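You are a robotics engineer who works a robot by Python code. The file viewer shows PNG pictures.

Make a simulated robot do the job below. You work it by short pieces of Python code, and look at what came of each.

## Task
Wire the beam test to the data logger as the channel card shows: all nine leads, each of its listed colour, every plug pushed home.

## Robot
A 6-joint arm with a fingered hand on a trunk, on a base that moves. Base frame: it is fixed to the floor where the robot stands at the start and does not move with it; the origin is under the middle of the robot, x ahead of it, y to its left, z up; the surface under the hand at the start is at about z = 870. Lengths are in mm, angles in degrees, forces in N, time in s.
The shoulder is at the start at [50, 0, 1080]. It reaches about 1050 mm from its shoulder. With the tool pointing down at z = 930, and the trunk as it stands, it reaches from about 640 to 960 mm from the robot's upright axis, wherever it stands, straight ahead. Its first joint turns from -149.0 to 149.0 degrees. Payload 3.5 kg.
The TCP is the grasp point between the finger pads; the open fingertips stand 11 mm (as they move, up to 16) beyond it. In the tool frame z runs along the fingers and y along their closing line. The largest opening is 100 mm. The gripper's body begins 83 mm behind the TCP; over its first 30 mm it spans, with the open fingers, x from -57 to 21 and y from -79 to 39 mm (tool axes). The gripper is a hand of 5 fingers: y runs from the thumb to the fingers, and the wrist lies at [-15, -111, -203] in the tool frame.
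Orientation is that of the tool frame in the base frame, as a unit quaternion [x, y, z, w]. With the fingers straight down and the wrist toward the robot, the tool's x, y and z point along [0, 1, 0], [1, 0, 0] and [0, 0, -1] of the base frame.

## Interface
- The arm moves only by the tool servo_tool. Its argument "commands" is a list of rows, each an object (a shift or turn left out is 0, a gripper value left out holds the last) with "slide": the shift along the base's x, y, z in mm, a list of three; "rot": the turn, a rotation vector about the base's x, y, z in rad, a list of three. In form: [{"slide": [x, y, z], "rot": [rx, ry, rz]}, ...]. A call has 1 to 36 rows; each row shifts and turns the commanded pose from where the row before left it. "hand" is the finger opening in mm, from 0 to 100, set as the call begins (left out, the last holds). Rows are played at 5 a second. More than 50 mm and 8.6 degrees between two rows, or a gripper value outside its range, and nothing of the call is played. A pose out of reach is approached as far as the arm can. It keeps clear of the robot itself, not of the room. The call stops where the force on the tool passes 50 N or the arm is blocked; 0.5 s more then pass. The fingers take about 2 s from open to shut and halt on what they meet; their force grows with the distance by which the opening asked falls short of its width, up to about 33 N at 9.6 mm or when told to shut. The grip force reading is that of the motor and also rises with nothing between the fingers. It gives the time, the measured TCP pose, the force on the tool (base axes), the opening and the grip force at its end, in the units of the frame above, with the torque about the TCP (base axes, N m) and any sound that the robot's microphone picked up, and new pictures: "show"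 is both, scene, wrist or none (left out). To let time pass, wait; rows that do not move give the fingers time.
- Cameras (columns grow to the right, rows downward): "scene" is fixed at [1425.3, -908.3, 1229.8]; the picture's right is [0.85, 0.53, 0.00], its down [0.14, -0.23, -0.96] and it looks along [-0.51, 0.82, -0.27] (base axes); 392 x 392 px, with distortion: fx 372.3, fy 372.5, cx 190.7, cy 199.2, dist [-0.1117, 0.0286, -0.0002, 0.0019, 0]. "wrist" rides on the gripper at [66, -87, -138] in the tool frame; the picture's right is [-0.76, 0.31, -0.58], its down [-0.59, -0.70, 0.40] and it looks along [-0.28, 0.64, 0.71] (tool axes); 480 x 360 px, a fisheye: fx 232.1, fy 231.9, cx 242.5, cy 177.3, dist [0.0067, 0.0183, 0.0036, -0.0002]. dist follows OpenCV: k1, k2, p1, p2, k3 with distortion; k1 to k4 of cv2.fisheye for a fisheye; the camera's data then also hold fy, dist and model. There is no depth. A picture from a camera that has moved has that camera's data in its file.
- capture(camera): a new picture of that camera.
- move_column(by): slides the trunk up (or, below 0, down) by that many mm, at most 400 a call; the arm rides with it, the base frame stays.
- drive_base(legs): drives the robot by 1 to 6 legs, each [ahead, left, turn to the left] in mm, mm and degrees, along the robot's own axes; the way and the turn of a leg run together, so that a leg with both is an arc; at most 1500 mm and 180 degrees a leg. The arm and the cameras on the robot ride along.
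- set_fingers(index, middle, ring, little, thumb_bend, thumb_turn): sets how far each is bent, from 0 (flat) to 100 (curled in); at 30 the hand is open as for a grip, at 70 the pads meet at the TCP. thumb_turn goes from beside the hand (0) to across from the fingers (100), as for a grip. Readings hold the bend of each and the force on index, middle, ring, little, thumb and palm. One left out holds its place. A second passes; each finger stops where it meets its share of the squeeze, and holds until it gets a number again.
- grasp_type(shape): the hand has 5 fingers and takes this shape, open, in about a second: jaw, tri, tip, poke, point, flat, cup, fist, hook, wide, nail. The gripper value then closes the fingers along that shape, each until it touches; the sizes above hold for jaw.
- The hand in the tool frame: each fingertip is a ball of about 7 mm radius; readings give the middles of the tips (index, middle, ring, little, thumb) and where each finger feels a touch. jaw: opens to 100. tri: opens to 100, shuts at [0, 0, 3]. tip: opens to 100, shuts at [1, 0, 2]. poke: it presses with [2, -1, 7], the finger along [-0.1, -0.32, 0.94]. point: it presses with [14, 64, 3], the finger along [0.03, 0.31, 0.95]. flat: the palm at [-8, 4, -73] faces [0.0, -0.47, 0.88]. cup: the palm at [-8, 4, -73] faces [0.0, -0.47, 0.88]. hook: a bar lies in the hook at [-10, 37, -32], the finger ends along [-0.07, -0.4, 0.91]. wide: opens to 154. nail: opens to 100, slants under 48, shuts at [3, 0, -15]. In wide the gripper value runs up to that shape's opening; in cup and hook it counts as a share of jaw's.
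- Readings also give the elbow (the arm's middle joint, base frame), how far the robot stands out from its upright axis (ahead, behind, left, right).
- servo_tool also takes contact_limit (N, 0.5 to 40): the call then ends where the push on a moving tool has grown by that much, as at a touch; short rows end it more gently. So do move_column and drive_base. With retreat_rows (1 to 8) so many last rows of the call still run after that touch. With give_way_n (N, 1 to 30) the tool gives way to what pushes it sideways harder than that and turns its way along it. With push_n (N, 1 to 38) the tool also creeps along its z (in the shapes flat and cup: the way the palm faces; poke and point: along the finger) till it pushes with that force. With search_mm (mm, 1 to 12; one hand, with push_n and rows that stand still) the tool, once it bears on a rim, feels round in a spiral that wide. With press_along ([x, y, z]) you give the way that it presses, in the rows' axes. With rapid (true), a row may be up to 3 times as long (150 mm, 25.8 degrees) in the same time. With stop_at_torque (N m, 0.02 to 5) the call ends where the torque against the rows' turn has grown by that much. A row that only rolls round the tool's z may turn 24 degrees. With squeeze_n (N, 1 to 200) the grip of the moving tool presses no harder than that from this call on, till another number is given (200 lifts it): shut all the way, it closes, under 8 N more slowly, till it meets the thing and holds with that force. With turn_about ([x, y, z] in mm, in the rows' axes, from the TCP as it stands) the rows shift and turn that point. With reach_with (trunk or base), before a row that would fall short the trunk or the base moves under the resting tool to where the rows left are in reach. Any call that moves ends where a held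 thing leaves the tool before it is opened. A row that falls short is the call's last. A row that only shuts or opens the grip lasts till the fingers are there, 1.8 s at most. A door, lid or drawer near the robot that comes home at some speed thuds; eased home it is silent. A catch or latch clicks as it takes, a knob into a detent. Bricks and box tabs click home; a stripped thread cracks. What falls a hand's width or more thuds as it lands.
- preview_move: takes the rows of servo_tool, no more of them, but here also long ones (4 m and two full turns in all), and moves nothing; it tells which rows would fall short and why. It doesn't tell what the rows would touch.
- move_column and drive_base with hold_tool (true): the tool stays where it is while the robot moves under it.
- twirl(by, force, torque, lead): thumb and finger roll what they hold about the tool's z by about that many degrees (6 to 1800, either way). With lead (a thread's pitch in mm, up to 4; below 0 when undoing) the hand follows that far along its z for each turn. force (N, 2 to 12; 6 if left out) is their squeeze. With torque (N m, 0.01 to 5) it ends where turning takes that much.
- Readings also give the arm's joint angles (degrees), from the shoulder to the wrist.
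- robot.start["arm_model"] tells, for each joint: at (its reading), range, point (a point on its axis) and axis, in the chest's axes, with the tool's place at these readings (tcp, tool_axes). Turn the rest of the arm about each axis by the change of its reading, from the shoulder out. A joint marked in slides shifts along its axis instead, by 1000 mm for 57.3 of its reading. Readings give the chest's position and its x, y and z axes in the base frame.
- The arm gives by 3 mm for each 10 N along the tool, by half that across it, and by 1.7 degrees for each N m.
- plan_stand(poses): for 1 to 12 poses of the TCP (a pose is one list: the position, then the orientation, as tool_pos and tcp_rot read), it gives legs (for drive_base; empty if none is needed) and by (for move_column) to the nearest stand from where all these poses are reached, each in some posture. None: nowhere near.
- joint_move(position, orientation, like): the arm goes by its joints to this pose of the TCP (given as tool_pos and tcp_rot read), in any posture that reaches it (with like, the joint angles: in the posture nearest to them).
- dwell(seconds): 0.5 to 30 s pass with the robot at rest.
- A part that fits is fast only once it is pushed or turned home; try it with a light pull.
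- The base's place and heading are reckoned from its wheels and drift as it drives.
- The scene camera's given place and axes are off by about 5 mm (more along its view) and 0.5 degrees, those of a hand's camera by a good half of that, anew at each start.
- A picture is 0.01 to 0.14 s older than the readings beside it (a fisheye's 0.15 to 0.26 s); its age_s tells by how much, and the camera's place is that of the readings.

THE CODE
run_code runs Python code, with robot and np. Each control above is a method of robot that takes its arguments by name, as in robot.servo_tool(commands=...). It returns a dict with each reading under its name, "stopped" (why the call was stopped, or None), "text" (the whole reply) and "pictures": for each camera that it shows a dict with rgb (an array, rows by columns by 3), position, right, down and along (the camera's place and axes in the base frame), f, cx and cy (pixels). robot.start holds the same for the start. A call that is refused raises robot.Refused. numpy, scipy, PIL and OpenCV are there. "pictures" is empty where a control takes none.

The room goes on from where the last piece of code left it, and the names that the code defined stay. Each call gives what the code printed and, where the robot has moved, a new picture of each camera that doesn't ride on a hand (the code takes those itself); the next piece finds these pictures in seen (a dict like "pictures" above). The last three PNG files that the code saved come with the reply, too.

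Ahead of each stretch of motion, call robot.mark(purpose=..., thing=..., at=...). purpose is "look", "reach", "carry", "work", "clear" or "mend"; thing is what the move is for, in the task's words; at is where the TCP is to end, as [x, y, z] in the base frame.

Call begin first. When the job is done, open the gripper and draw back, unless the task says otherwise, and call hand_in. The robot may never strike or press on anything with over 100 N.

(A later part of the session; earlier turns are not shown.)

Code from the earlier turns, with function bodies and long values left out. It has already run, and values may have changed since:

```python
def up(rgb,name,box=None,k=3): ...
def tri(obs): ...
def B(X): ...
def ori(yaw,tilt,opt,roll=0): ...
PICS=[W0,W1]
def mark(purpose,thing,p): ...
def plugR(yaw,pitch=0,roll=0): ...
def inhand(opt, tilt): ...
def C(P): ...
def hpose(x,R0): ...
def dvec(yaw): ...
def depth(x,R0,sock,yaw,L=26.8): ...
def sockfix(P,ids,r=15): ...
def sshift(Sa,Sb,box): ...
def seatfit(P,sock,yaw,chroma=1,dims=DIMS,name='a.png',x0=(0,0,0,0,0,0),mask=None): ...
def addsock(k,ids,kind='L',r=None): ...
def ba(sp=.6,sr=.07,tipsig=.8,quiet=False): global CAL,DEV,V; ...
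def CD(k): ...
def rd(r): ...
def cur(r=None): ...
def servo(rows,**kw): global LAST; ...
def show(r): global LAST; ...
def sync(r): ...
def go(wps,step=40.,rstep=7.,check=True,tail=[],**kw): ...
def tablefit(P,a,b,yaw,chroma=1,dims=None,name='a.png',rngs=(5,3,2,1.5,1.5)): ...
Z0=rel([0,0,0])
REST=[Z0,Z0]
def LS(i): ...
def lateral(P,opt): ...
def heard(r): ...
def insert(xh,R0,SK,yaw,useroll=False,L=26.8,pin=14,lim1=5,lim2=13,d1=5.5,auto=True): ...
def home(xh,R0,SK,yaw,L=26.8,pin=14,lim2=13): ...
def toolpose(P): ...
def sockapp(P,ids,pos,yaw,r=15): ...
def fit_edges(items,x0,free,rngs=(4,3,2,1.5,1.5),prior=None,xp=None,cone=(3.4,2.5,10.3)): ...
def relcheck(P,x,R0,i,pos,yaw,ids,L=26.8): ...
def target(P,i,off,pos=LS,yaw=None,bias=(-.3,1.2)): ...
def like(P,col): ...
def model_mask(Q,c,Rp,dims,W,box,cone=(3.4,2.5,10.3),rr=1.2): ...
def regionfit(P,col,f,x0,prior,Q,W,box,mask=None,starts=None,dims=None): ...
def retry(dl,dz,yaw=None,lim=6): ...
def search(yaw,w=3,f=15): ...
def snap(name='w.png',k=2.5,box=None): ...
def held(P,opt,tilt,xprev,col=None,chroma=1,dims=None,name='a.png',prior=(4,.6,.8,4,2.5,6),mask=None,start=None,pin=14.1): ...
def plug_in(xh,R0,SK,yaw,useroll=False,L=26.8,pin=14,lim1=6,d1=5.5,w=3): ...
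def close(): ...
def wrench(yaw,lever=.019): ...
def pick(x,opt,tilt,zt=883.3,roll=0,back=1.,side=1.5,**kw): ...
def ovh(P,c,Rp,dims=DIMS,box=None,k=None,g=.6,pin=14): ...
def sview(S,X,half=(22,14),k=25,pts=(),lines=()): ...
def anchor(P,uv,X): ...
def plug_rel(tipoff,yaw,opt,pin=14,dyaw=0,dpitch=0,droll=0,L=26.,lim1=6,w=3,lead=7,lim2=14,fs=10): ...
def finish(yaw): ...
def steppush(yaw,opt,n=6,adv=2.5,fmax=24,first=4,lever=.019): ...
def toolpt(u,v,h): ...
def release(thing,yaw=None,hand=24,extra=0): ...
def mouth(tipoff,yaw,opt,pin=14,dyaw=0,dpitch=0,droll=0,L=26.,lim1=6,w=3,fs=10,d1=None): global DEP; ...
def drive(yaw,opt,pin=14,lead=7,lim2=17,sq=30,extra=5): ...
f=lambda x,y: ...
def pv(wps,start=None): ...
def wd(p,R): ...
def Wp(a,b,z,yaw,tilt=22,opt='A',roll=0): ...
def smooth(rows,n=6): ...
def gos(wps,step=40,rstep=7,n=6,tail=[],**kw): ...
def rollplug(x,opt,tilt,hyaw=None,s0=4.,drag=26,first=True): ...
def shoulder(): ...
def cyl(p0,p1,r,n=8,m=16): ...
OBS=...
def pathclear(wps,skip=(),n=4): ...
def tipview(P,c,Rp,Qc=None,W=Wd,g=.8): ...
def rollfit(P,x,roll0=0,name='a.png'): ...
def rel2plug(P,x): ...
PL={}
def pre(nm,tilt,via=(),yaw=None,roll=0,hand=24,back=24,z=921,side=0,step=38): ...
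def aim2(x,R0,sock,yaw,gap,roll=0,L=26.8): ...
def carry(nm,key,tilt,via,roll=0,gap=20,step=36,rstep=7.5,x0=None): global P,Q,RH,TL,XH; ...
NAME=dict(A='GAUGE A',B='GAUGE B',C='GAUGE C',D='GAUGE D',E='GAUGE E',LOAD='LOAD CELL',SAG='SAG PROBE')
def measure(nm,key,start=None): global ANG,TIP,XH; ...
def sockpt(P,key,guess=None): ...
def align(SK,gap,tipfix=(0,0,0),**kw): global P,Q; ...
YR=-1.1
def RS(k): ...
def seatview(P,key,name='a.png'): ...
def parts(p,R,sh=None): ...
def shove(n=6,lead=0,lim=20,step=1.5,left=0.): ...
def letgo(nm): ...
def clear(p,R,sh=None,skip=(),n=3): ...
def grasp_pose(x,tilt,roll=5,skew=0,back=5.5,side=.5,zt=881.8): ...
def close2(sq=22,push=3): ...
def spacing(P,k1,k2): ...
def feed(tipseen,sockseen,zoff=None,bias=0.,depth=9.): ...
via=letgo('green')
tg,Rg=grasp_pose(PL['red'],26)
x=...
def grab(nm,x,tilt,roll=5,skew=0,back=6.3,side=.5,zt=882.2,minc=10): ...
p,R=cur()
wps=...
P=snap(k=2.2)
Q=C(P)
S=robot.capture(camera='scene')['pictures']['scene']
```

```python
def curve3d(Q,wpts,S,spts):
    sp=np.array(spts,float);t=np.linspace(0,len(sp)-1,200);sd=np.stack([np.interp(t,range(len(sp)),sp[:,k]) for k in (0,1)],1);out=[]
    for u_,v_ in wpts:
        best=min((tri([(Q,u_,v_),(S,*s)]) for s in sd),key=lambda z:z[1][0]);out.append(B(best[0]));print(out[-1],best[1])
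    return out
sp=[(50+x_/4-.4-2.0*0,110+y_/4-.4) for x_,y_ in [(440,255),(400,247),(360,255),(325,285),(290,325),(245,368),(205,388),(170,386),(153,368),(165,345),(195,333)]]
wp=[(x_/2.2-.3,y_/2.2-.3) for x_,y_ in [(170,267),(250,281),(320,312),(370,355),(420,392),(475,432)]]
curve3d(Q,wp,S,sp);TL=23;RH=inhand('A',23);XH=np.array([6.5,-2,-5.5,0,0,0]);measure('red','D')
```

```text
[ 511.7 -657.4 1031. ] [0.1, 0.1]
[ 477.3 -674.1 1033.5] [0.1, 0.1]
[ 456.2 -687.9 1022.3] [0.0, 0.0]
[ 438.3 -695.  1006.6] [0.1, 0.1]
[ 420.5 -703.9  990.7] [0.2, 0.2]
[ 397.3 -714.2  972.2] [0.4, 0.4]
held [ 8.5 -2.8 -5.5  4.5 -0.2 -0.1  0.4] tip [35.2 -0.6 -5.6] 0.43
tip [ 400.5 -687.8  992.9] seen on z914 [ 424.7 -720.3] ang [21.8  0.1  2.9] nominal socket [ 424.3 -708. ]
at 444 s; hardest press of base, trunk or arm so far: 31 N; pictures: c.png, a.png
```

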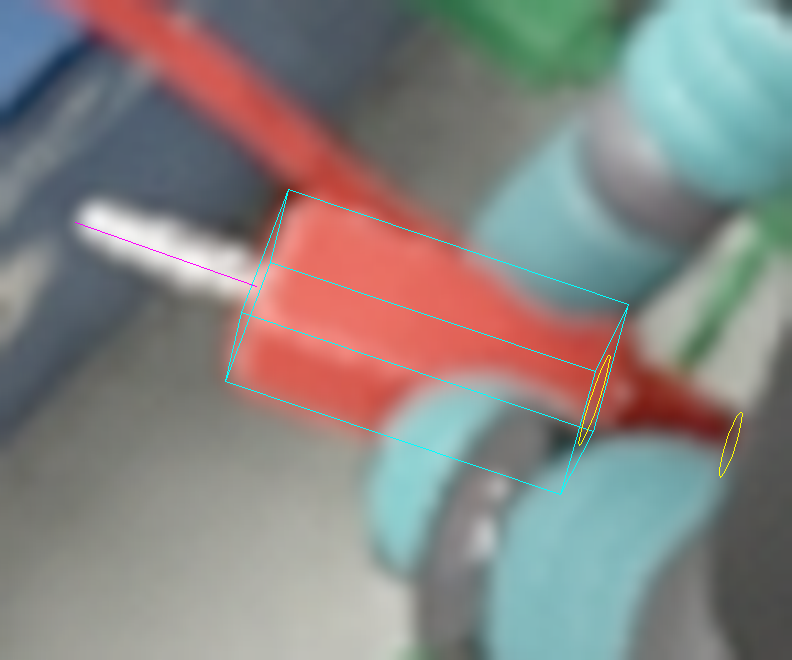

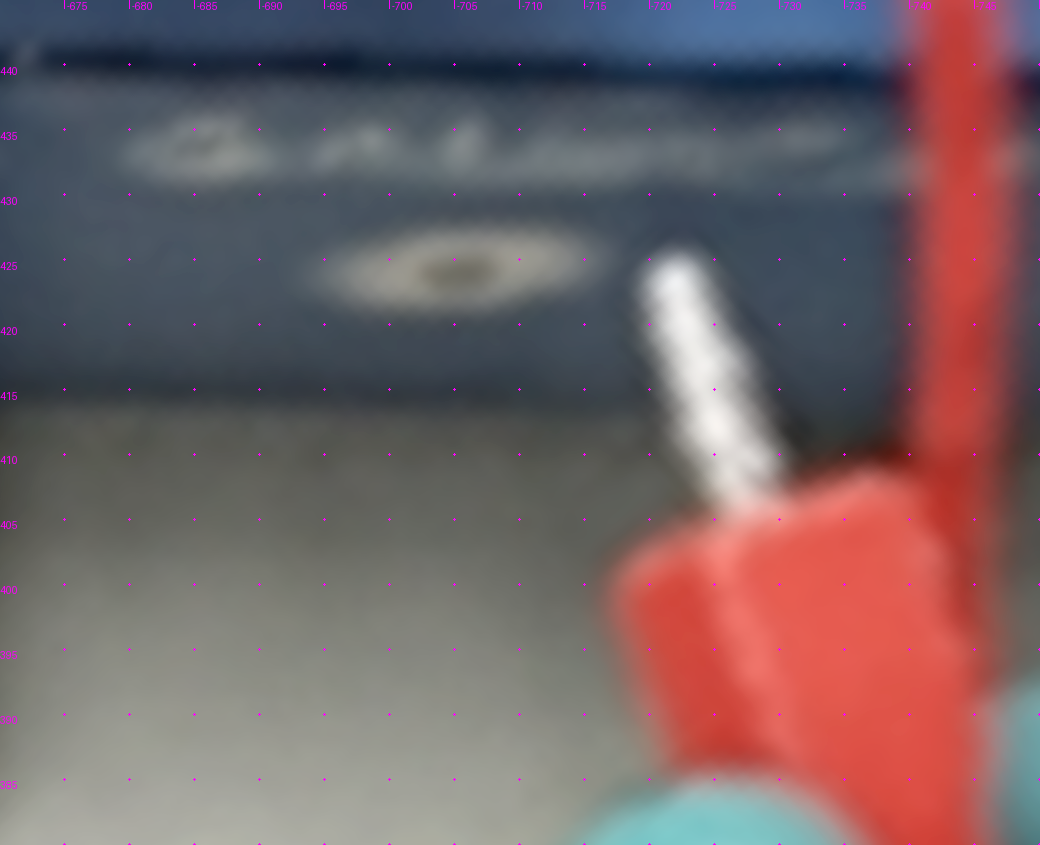

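```python
SK=np.array([424.2,-706.,914])
tp,tR=aim2(XH,RH,SK+[0,1,0],YR+2,17,roll=7);t2,R2=aim2(XH,RH,SK+[-5,12,28],YR+16,17,roll=6)
wps=[(t2,R2),(tp,tR)];print(pathclear(wps,skip=['table'])[1],clear(tp+[32,0,0],plugR(-12)@tR,skip=['table']))
r=go(wps,step=22,rstep=6,tail=REST)
P=snap(k=2.2);Q=C(P);measure('red','D',start=XH);SK,ax=sockpt(P,'D',SK[:2]);print(SK,ax)
```

```text
(42, 'cam', 'frame', 9) [(8, 'thumb', 'rig'), (24, 'pitch', 'frame'), (27, 'cam', 'frame')]
t 446.3 tcp [ 370.9 -702.7  919. ] F [0.3 0.5 0.2] open 6.9 ff [20.8, 0.0, 0.0, 0.0, 20.7, 0.1] [] 
pic 109
held [ 7.8 -1.9 -5.5  2.4 -0.5 -0.6  0.1] tip [34.6 -0.8 -5.7] 0.29
tip [ 406.1 -705.6  912.9] seen on z914 [ 405.9 -705.2] ang [-0.   0.6  6.3] nominal socket [ 424.3 -708. ]
[ 426.8 -727.1  914. ] [ 6.  25.7]
at 446 s; hardest press of base, trunk or arm so far: 31 N; pictures: scene, w.png, c.png, a.png
```

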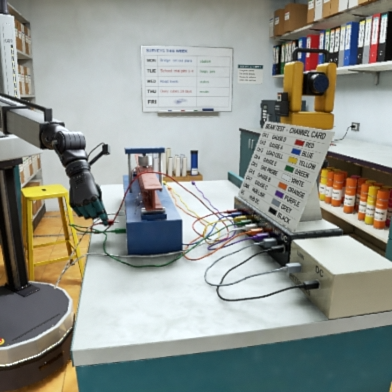

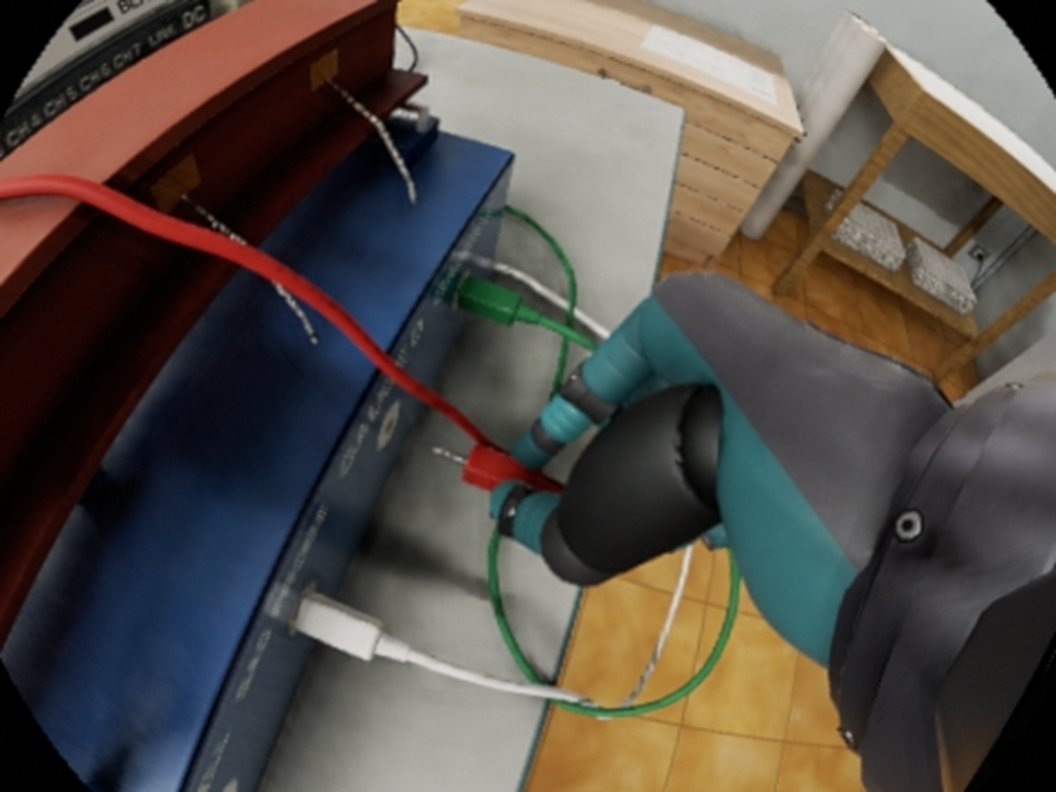

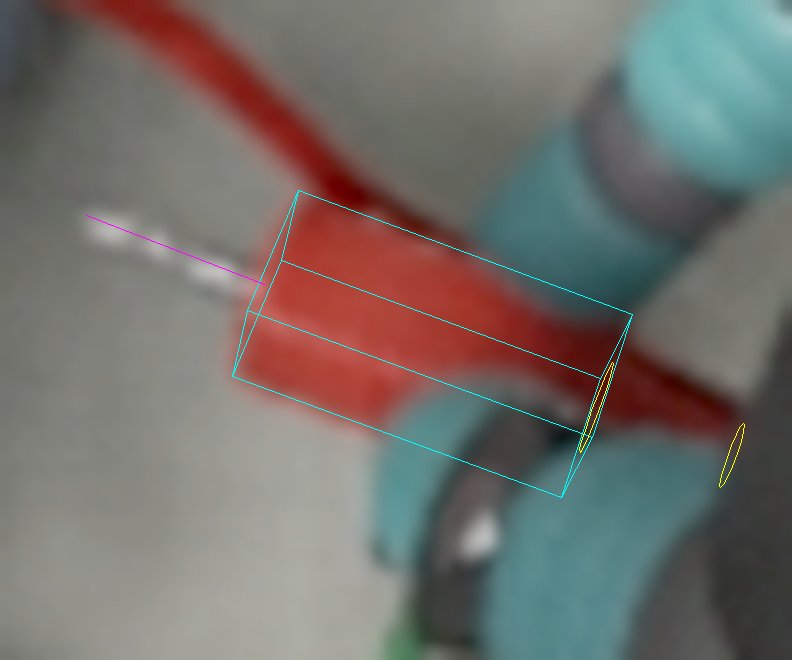

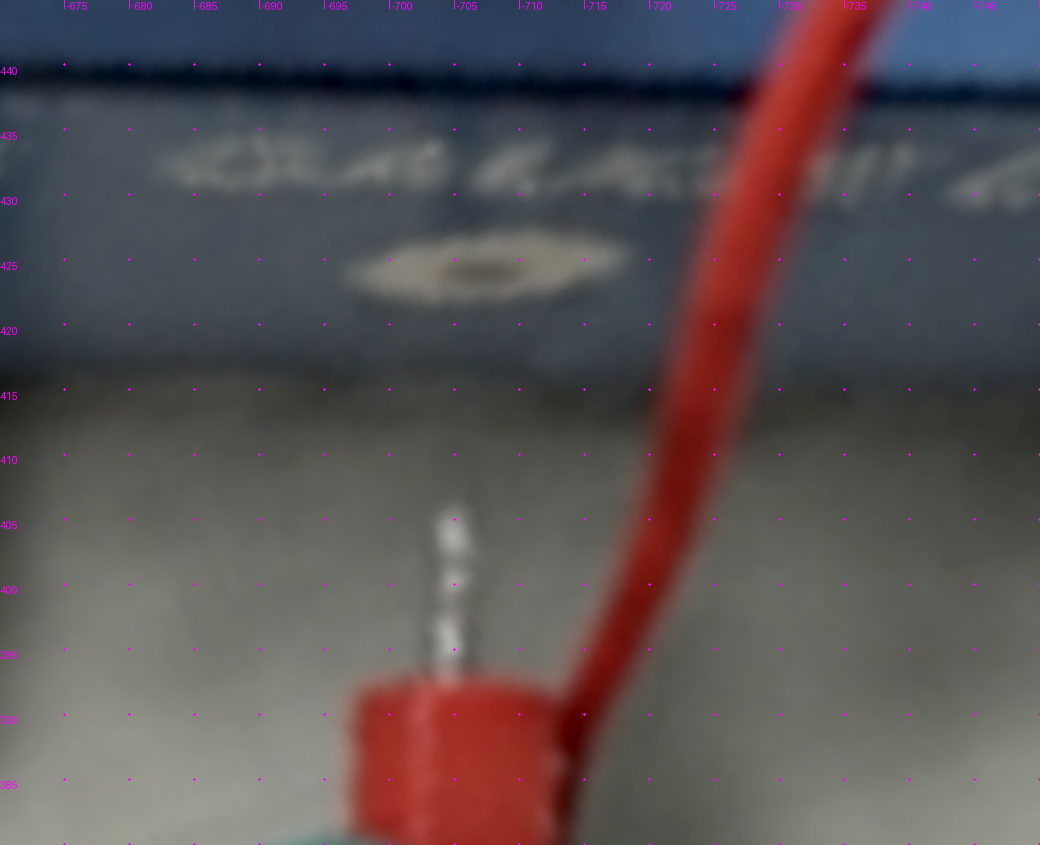

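```python
mark('work','red lead plug into GAUGE D',cur()[0]+[32,0,0])
ok=feed((406.2,-704.9),(424.2,-707.2))
if ok:
    print(LAST['touch'][0],LAST['touch'][4])
    if not heard(LAST): r=shove(9,lead=10,lim=16,left=1.4)
P=snap(name=None);Q=C(P);seatview(P,'D')
```

```text
tip vs hole [-18.    1.7  -0.5]
t 448.5 tcp [ 393.1 -703.4  919.9] F [-3.2  0.7  0.2] open 5.8 ff [19.1, 0.1, 0.1, 0.0, 19.6, 0.0] [] 
depth 4.4
t 450.0 tcp [ 396.7 -705.9  920.9] F [-5.5  0.2  0.9] open 5.8 ff [19.1, 0.1, 0.0, 0.0, 19.7, 0.0] [] STOP: stopped in row 4: the force on the tool changed by as much as was asked; the commanded pos
depth 7.4
[0.4, 8.3, 3.3] [-0.4, -4.1, 2.4]
t 452.4 tcp [ 406.4 -703.2  920.9] F [-11.9   1.6   3.1] open 6.6 ff [20.3, 0.0, 0.0, 0.0, 21.5, 0.0] ['heard: snap'] 
[0.2, 8.4, 3.1] [-3.2, -3.4, 1.9] [[-11.97, 1.33, 3.1], [0.02, 0.05, -0.08], [0.01, 0.07, -0.11]]
pic 110
at 452 s; hardest press of base, trunk or arm so far: 31 N; pictures: scene, a.png
```

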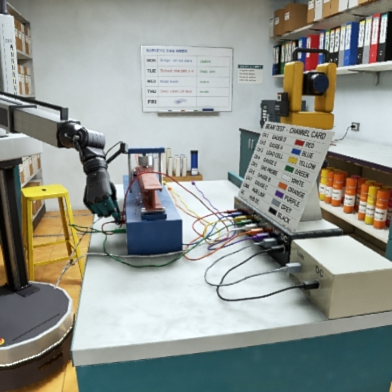

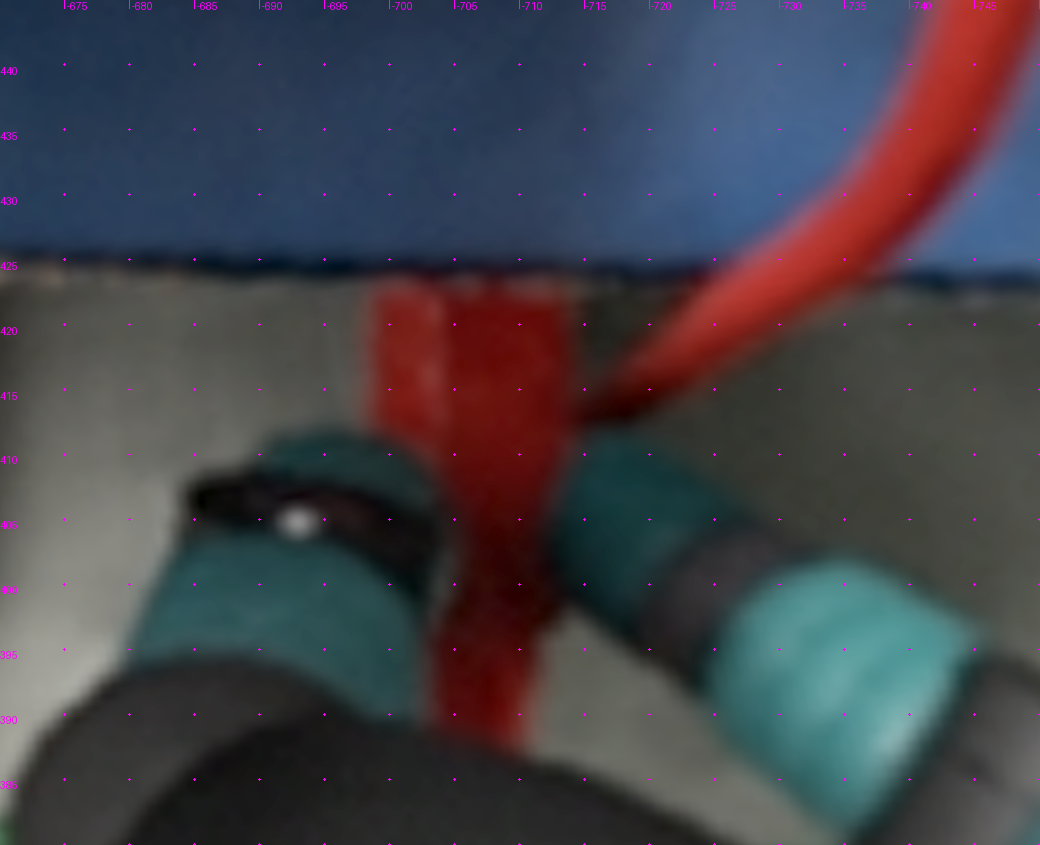

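```python
via=letgo('red')
PL['yellow']=tablefit(PICS[107],608,-109,99,chroma=1,rngs=(3,2,1.5),name=None)
for k in ('orange','blue','purple'): PL[k]=tablefit(PICS[107],PL[k][0]+1.5,PL[k][1]-3,PL[k][2]+2,chroma=1,rngs=(3,2,1.5),name=None)
for tl in (23,20,17): print(tl,clear(*grasp_pose(PL['yellow'],tl),skip=['table'],n=2))
P,x=pre('yellow',20,via=via+[(np.array([385,-650,1085.]),ori(8,23,'A')),(np.array([465,-490,1150.]),ori(45,22,'A',2)),(np.array([575,-235,1090.]),ori(86,20,'A',5)),(np.array([610,-150,980.]),ori(98,20,'A',5))],roll=5,hand=17,step=46,back=27)
```

```text
t 453.5 tcp [ 405.9 -703.9  919.4] F [-0.2 -0.5  0.4] open 20.5 ff [0.0, 0.0, 0.1, 0.0, 0.0, 0.0] [] 
plug on bench [ 608.7 -109.2  100.9] 0.29
plug on bench [ 616.3 -206.5   89.1] 0.24
plug on bench [586.8 -95.3  89. ] 0.32
plug on bench [ 731.6 -132.6   87.5] 0.25
23 [(25, 'pitch', 'beam'), (50, 'flange', 'beam')]
20 [(32, 'pitch', 'beam'), (60, 'flange', 'beam')]
17 [(39, 'pitch', 'beam'), (69, 'flange', 'beam')]
clear (11, 'thumb', 'rig', 0)
t 458.7 tcp [ 613.8 -135.5  920.2] F [-0.3 -0.5 -0.5] open 23.6 ff [0.0, 0.1, 0.1, 0.0, 0.0, 0.1] [] 
pic 111
plug on bench [ 607.6 -109.5   98.8] 0.25
at 459 s; hardest press of base, trunk or arm so far: 31 N; pictures: scene, w.png, a.png
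```

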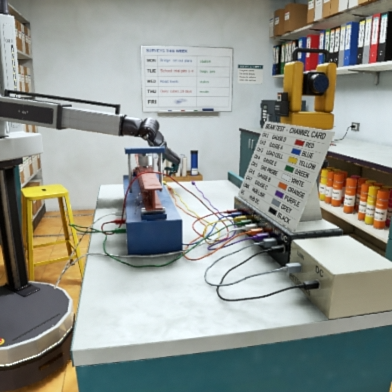

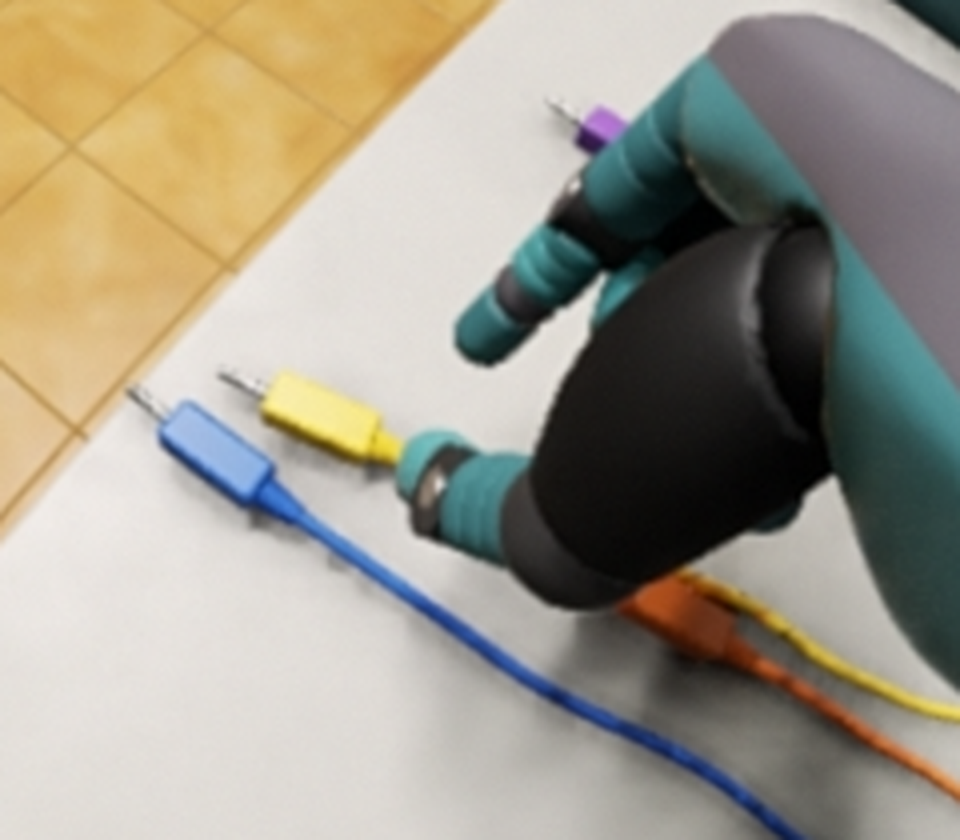

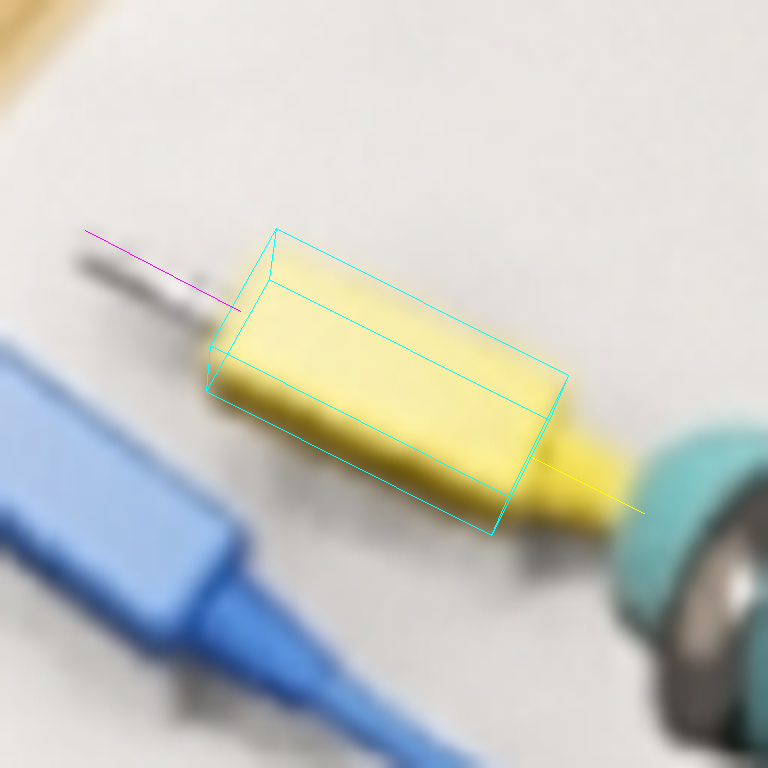

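```python
print(LAST['fingertips'][0],LAST['fingertips'][4])
x=np.array([607.2,-109.5,100.]);tg,Rg=grasp_pose(x,22,5,0,6.3,0,882.2);print(clear(tg-dvec(100)*20,Rg,skip=['table'],n=1))
p,R=toolpose(P);pe,Re=cur();tg=tg+np.r_[(pe-p)[:2],0]*.6
mark('reach','yellow lead plug',tg)
r=go([(tg-dvec(100)*21+[0,0,10],Rg),(tg-dvec(100)*17+[0,0,1.5],Rg),(tg+[0,0,1],Rg)],step=9,tail=[Z0]);print(r.get('touch'))
P=snap(box=(140,130,300,290),k=6);Q=C(P)
x=tablefit(P,*x,chroma=1,rngs=(2,1.5,1.2));rel2plug(P,x)
```

```text
[0.6, 16.5, 3.2] [-0.2, -17.4, 3.0]
[(19, 'pitch', 'beam')]
t 461.2 tcp [ 608.7 -115.9  882.5] F [ 0.7 -0.1  0.1] open 23.6 ff [0.0, 0.0, 0.0, 0.0, 0.1, 0.1] [] 
None
pic 112
plug on bench [ 608.2 -109.3  100.8] 0.39
index vs plug (fwd,left,up) [ -4.3 -15.3   8.8]
thumb vs plug (fwd,left,up) [-4.6 18.5 11.6]
at 462 s; hardest press of base, trunk or arm so far: 31 N; pictures: scene, w.png, a.png
```

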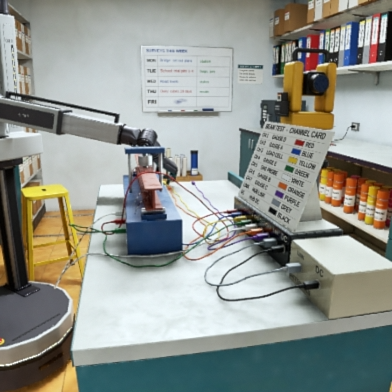

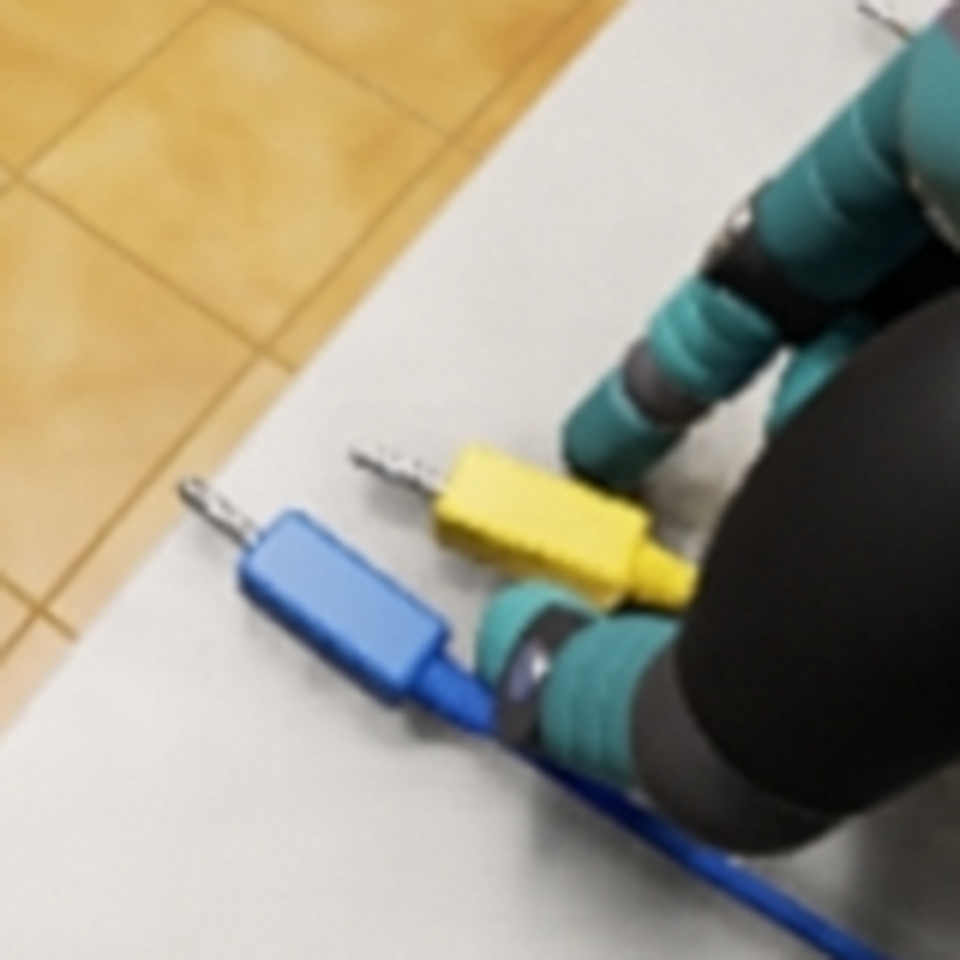

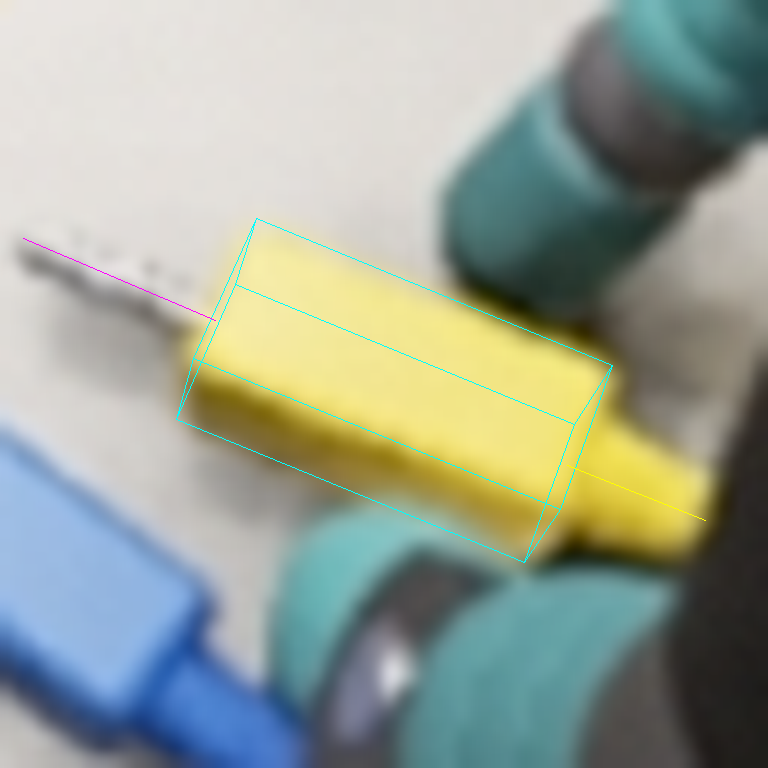

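```python
r=close2()
p,R=cur()
wps=[(p+[1,-3,30],R),Wp(622,-230,1090,90,22),Wp(615,-410,1225,68,25),Wp(545,-560,1250,50,26),Wp(440,-640,1200,40,26),Wp(378,-612,1090,30,25),Wp(364,-556,1000,18,22)]
print(pathclear(wps,skip=['table'])[1],[round(float(np.linalg.norm(w[0]+w[1]@np.array([-15,-111,-203.])-shoulder()))) for w in wps])
mark('carry','yellow lead plug to LOAD CELL',RS('LOAD')+[-50,3,6])
r=go(wps,step=42,rstep=7,tail=REST)
P=snap(k=2.2);Q=C(P);S=robot.capture(camera='scene')['pictures']['scene'];up(S['rgb'],'s.png',(50,110,300,300),4)
TL=22;RH=inhand('A',22);XH=held(P,'A',TL,np.array([7,-2,-5.5,0,0,0]),col='yellow',name='c.png')
```

```text
t 465.9 tcp [ 608.  -114.8  880.9] F [-0.9  0.1  3.8] open 6.9 ff [20.1, 0.0, 0.0, 0.0, 20.5, 0.0] [] 
[1.3, 13.2, 3.3] [0.0, -8.7, 2.3] [[1.0, 8.7, 2.9], None, None, None, [0.3, -2.7, 2.1]]
(30, 'pitch', 'beam', 0) [687, 700, 766, 785, 752, 661, 591]
t 472.3 tcp [ 364.1 -556.   999.9] F [ 0.9 -0.5  0.1] open 6.4 ff [19.6, 0.0, 0.1, 0.0, 19.6, 0.0] [] 
pic 113
held [ 7.1 -3.5 -5.6 -0.   0.2  0.3  0.5] tip [33.9 -3.5 -5.6] 0.27
at 472 s; hardest press of base, trunk or arm so far: 31 N; pictures: scene, w.png, s.png, c.png
```

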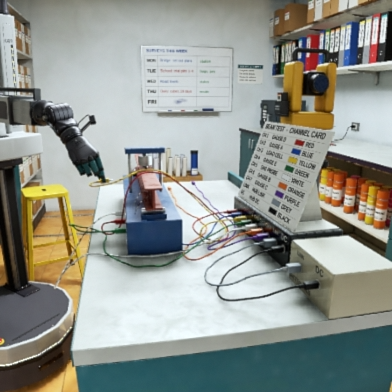

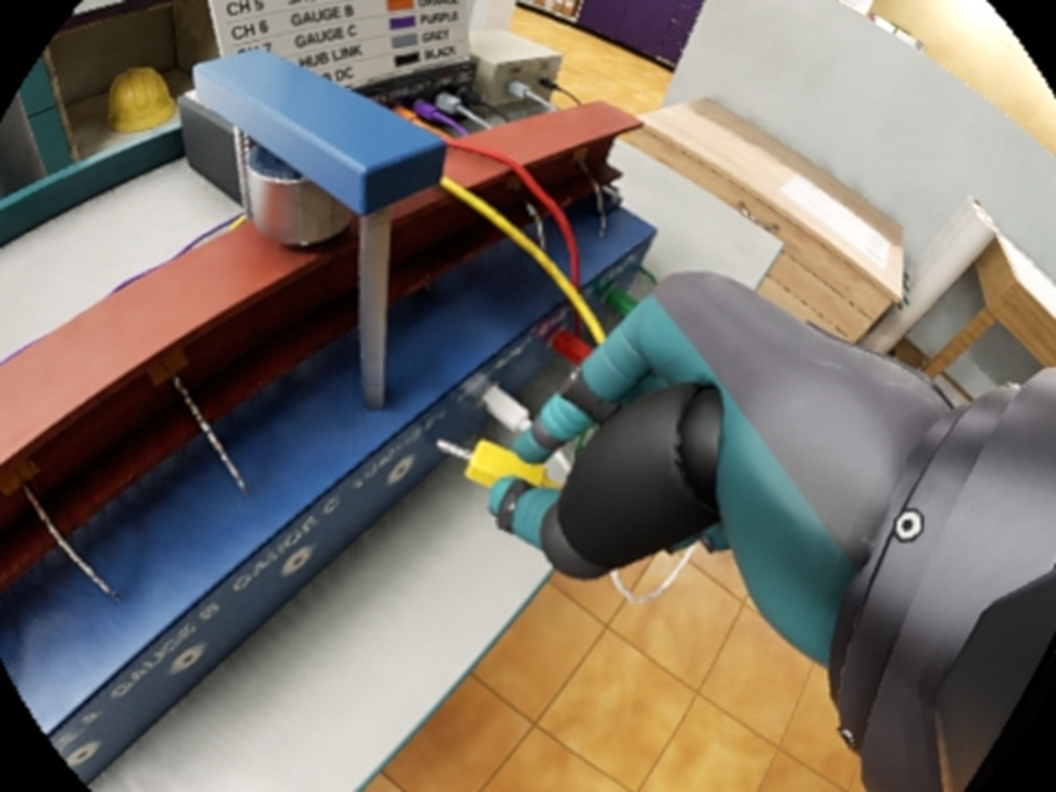

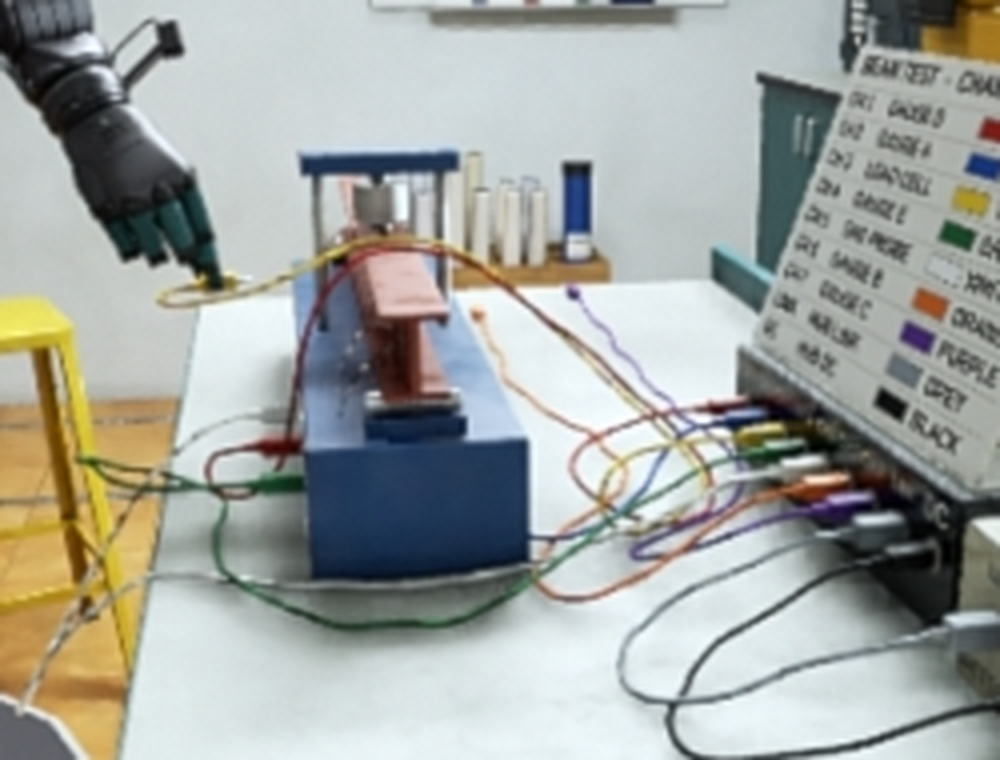

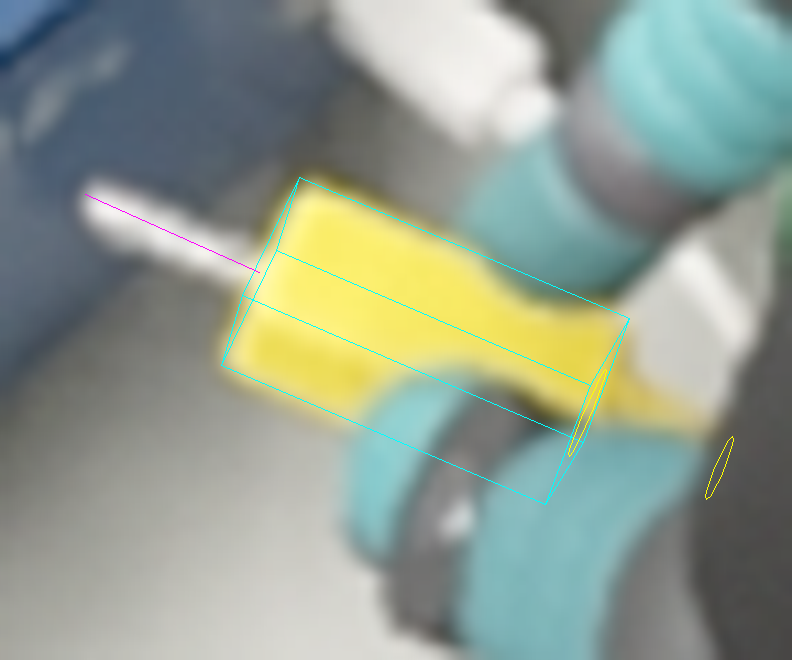

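```python
def lower(nm,key,roll=0,gap=16,yaw_mid=12,tiltadd=0):
    global P,Q,SK
    SK=sockpt(P,key)[0];print('socket',SK)
    if np.linalg.norm(SK-RS(key))>6: SK=RS(key)
    SK=(SK+RS(key))/2
    tp,tR=aim2(XH,RH,SK,YR,gap,roll=roll);t2,R2=aim2(XH,RH,SK+[-4,5,28],YR+yaw_mid,gap,roll=roll)
    wps=[(t2,R2),(tp,tR)];c=clear(tp+[32,0,0],plugR(-11)@tR,skip=['table']);print(pathclear(wps,skip=['table'])[1],c);assert c[0][0]>3
    r=go(wps,step=22,rstep=6,tail=REST);assert not r['stopped']
    P=snap(k=2.2);Q=C(P);measure(nm,key,start=XH);print(sockpt(P,key,SK[:2]))
lower('yellow','LOAD')
```

```text
socket [ 426.6 -561.8  914. ]
(44, 'thumb', 'rig', 8) [(6, 'thumb', 'rig'), (18, 'thumb', 'frame'), (30, 'palm', 'frame')]
t 474.0 tcp [ 377.1 -560.1  918.7] F [-0.3 -0.5 -0.2] open 6.4 ff [19.4, 0.0, 0.0, 0.0, 19.4, 0.0] [] 
pic 114
held [ 6.8 -3.2 -5.7 -1.4  0.1  0.   0.4] tip [33.6 -3.8 -5.7] 0.21
tip [ 410.5 -565.1  913.6] seen on z914 [ 410.4 -564.9] ang [-1.6 -0.2 -0.1] nominal socket [ 427.1 -564. ]
(array([ 426.2, -563.4,  914. ]), array([ 4.6, 20.4]))
at 474 s; hardest press of base, trunk or arm so far: 31 N; pictures: scene, w.png, c.png, a.png
```

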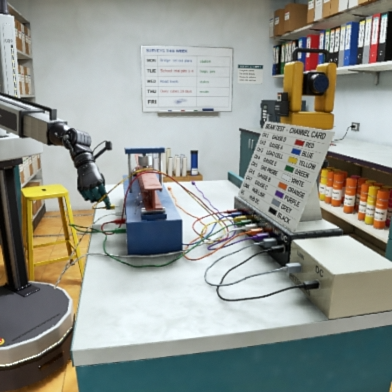

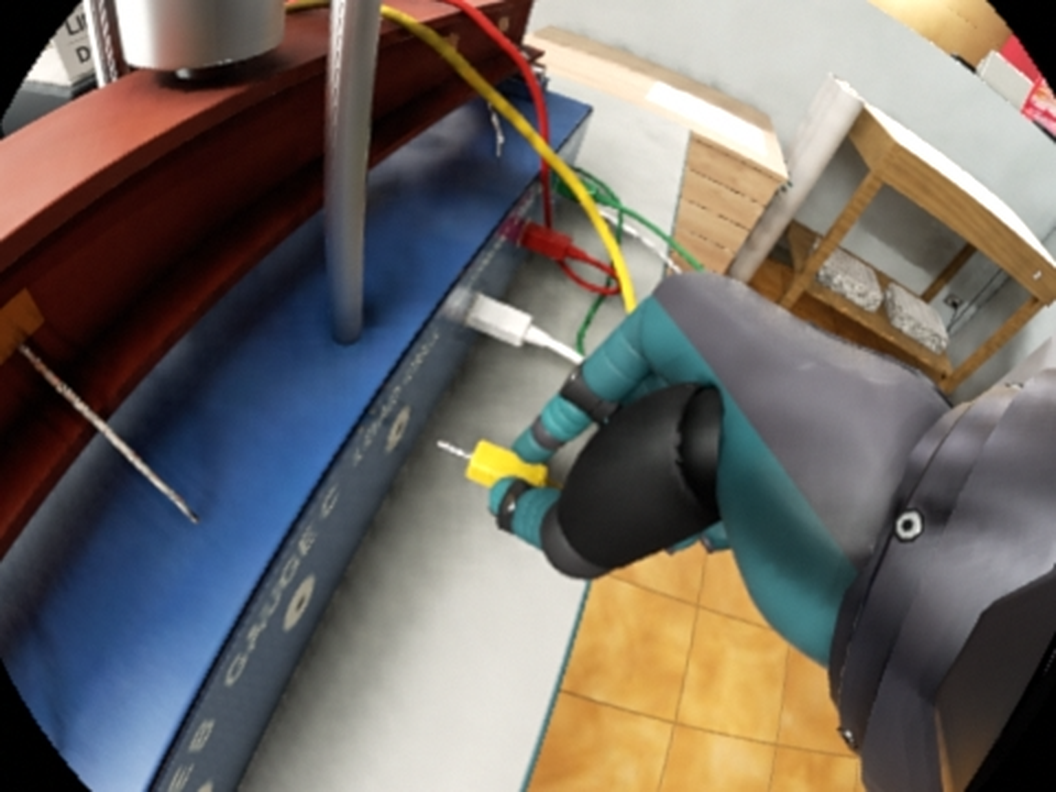

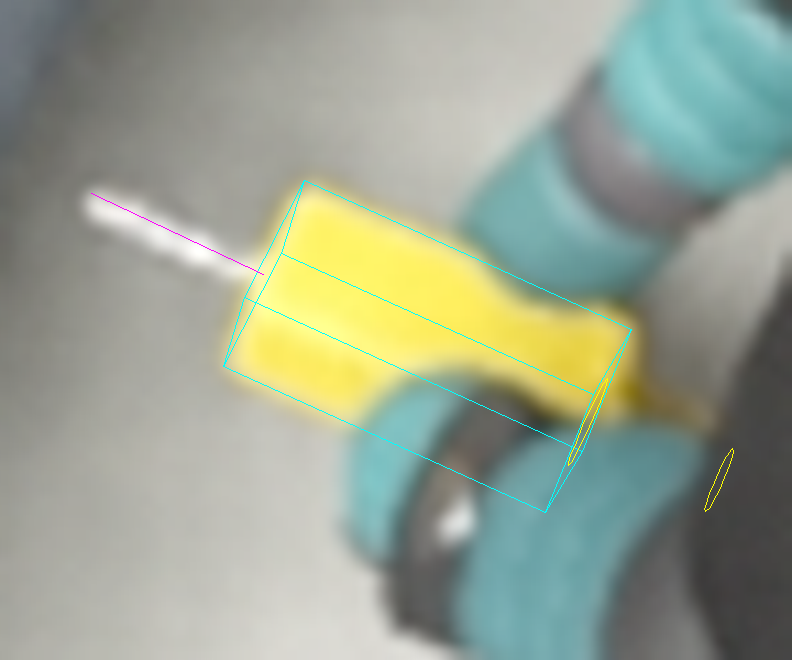

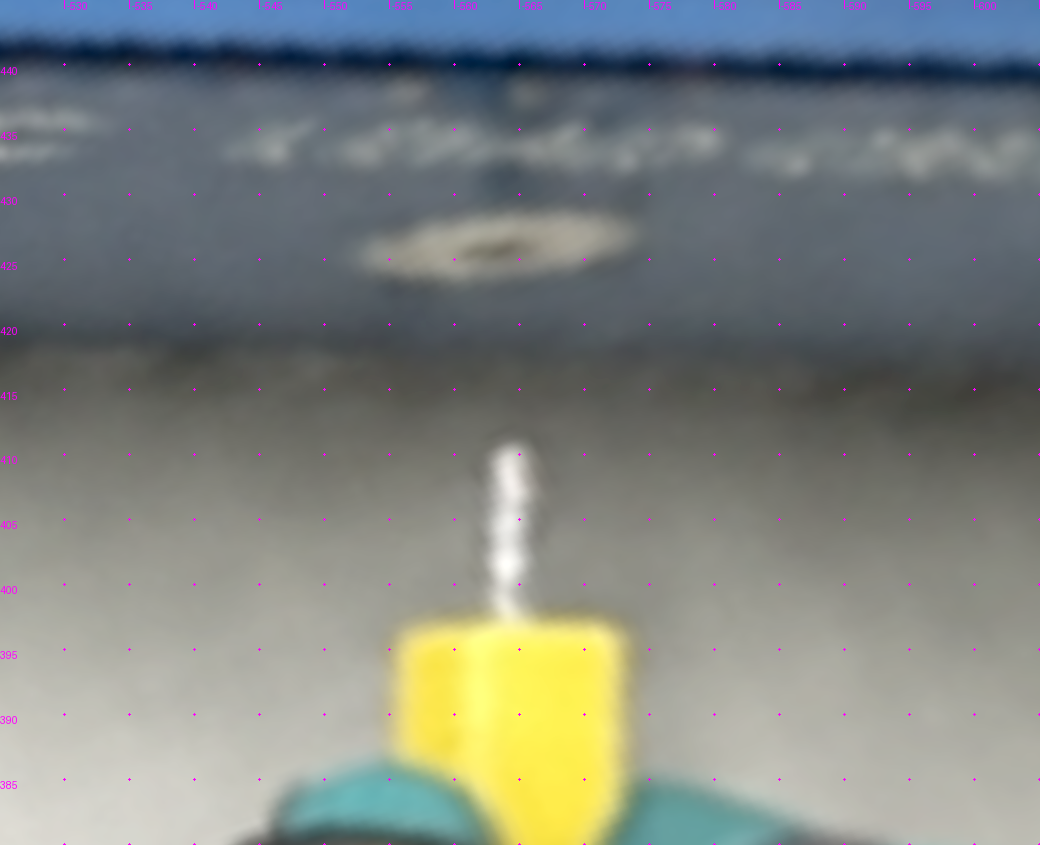

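```python
def plug(nm,key,tipseen,sockseen):
    global P,Q
    mark('work',nm+' lead plug into '+NAME[key],cur()[0]+[32,0,0])
    ok=feed(tipseen,sockseen)
    if ok:
        print(LAST['touch'][0],LAST['touch'][4])
        if not heard(LAST): r=shove(9,lead=10,lim=16,left=1.4)
    P=snap(name=None);Q=C(P);seatview(P,key)
plug('yellow','LOAD',(410.9,-564.5),(425.9,-563.1))
```

```text
tip vs hole [-14.9  -1.9  -0.4]
t 476.2 tcp [ 395.9 -559.   919.2] F [-1.9 -0.1  0.9] open 6.4 ff [20.2, 0.1, 0.1, 0.0, 19.5, 0.1] [] 
depth 4.6
t 478.0 tcp [ 401.1 -559.8  920.2] F [-3.1 -0.1  0.8] open 6.4 ff [20.0, 0.0, 0.0, 0.0, 20.0, 0.1] [] STOP: stopped in row 4: the force on the tool changed by as much as was asked; the commanded pos
depth 9.2
[1.6, 10.4, 2.4] [-0.6, -2.4, 2.7]
t 480.2 tcp [ 410.2 -557.9  921.8] F [-14.3   1.5   1.4] open 6.3 ff [19.5, 0.1, 0.0, 0.0, 20.6, 0.0] ['heard: snap'] 
[0.1, 9.9, 3.0] [-2.0, -1.8, 2.0] [[-14.37, 1.2, 1.4], [0.01, 0.04, -0.07], [0.01, 0.02, -0.1]]
pic 115
at 480 s; hardest press of base, trunk or arm so far: 31 N; pictures: scene, a.png
```

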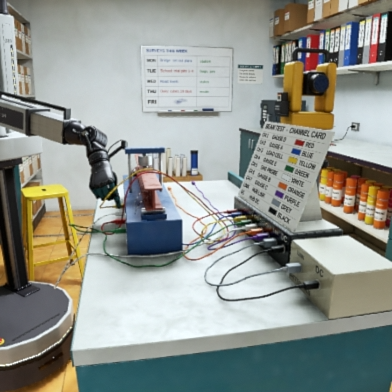

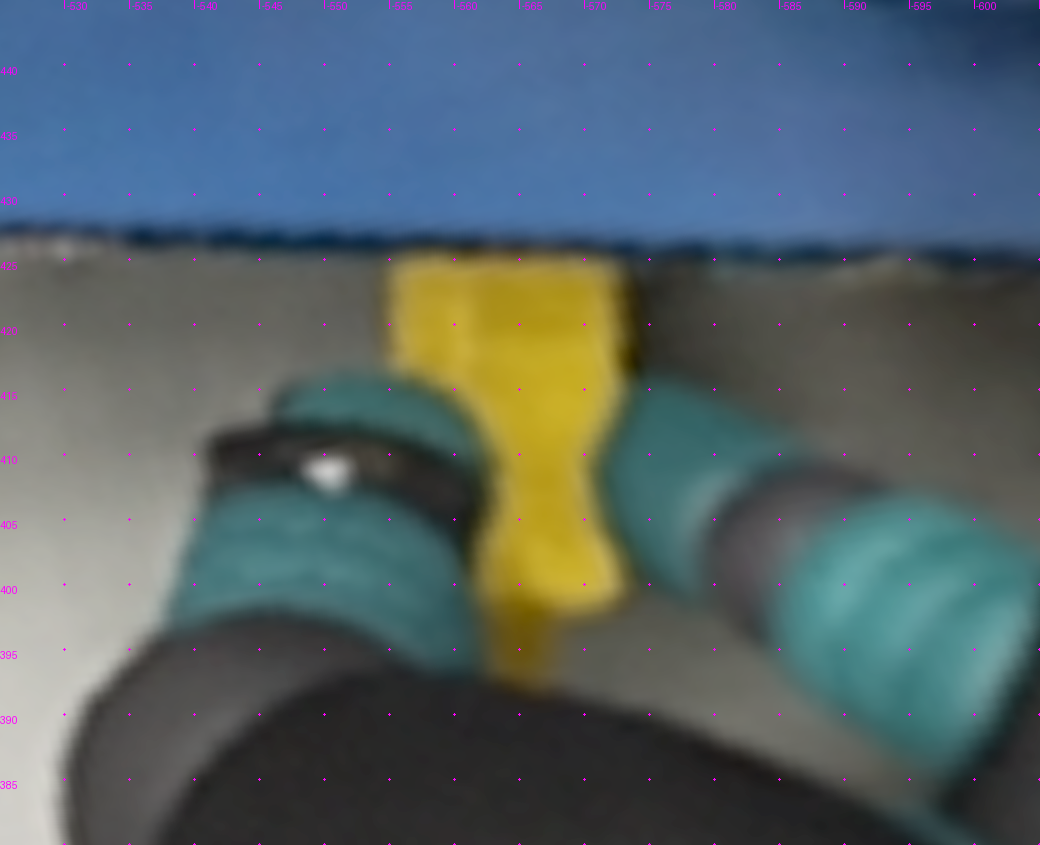

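```python
import inspect
S=robot.capture(camera='scene')['pictures']['scene']
up(S['rgb'],'s.png',None,2.5)
P=snap(k=2.2)
print(cur(),OBS)
```

```text
pic 116
(array([ 410.2, -557.9,  921.8]), array([[ 0.9, -0.2,  0.4],
       [-0.2, -1. , -0.1],
       [ 0.4,  0. , -0.9]])) {'rig': ([426, -838, 860], [557, -288, 951]), 'beam': ([467, -832, 951], [510, -292, 1023]), 'frame': ([429, -584, 951], [556, -542, 1085]), 'table': ([337, -1160, 800], [890, -72, 869.9]), 'logger': ([752, -978, 860], [890, -650, 953]), 'hub': ([754, -1158, 860], [890, -1000, 954])}
at 480 s; hardest press of base, trunk or arm so far: 31 N; pictures: s.png, w.png
```

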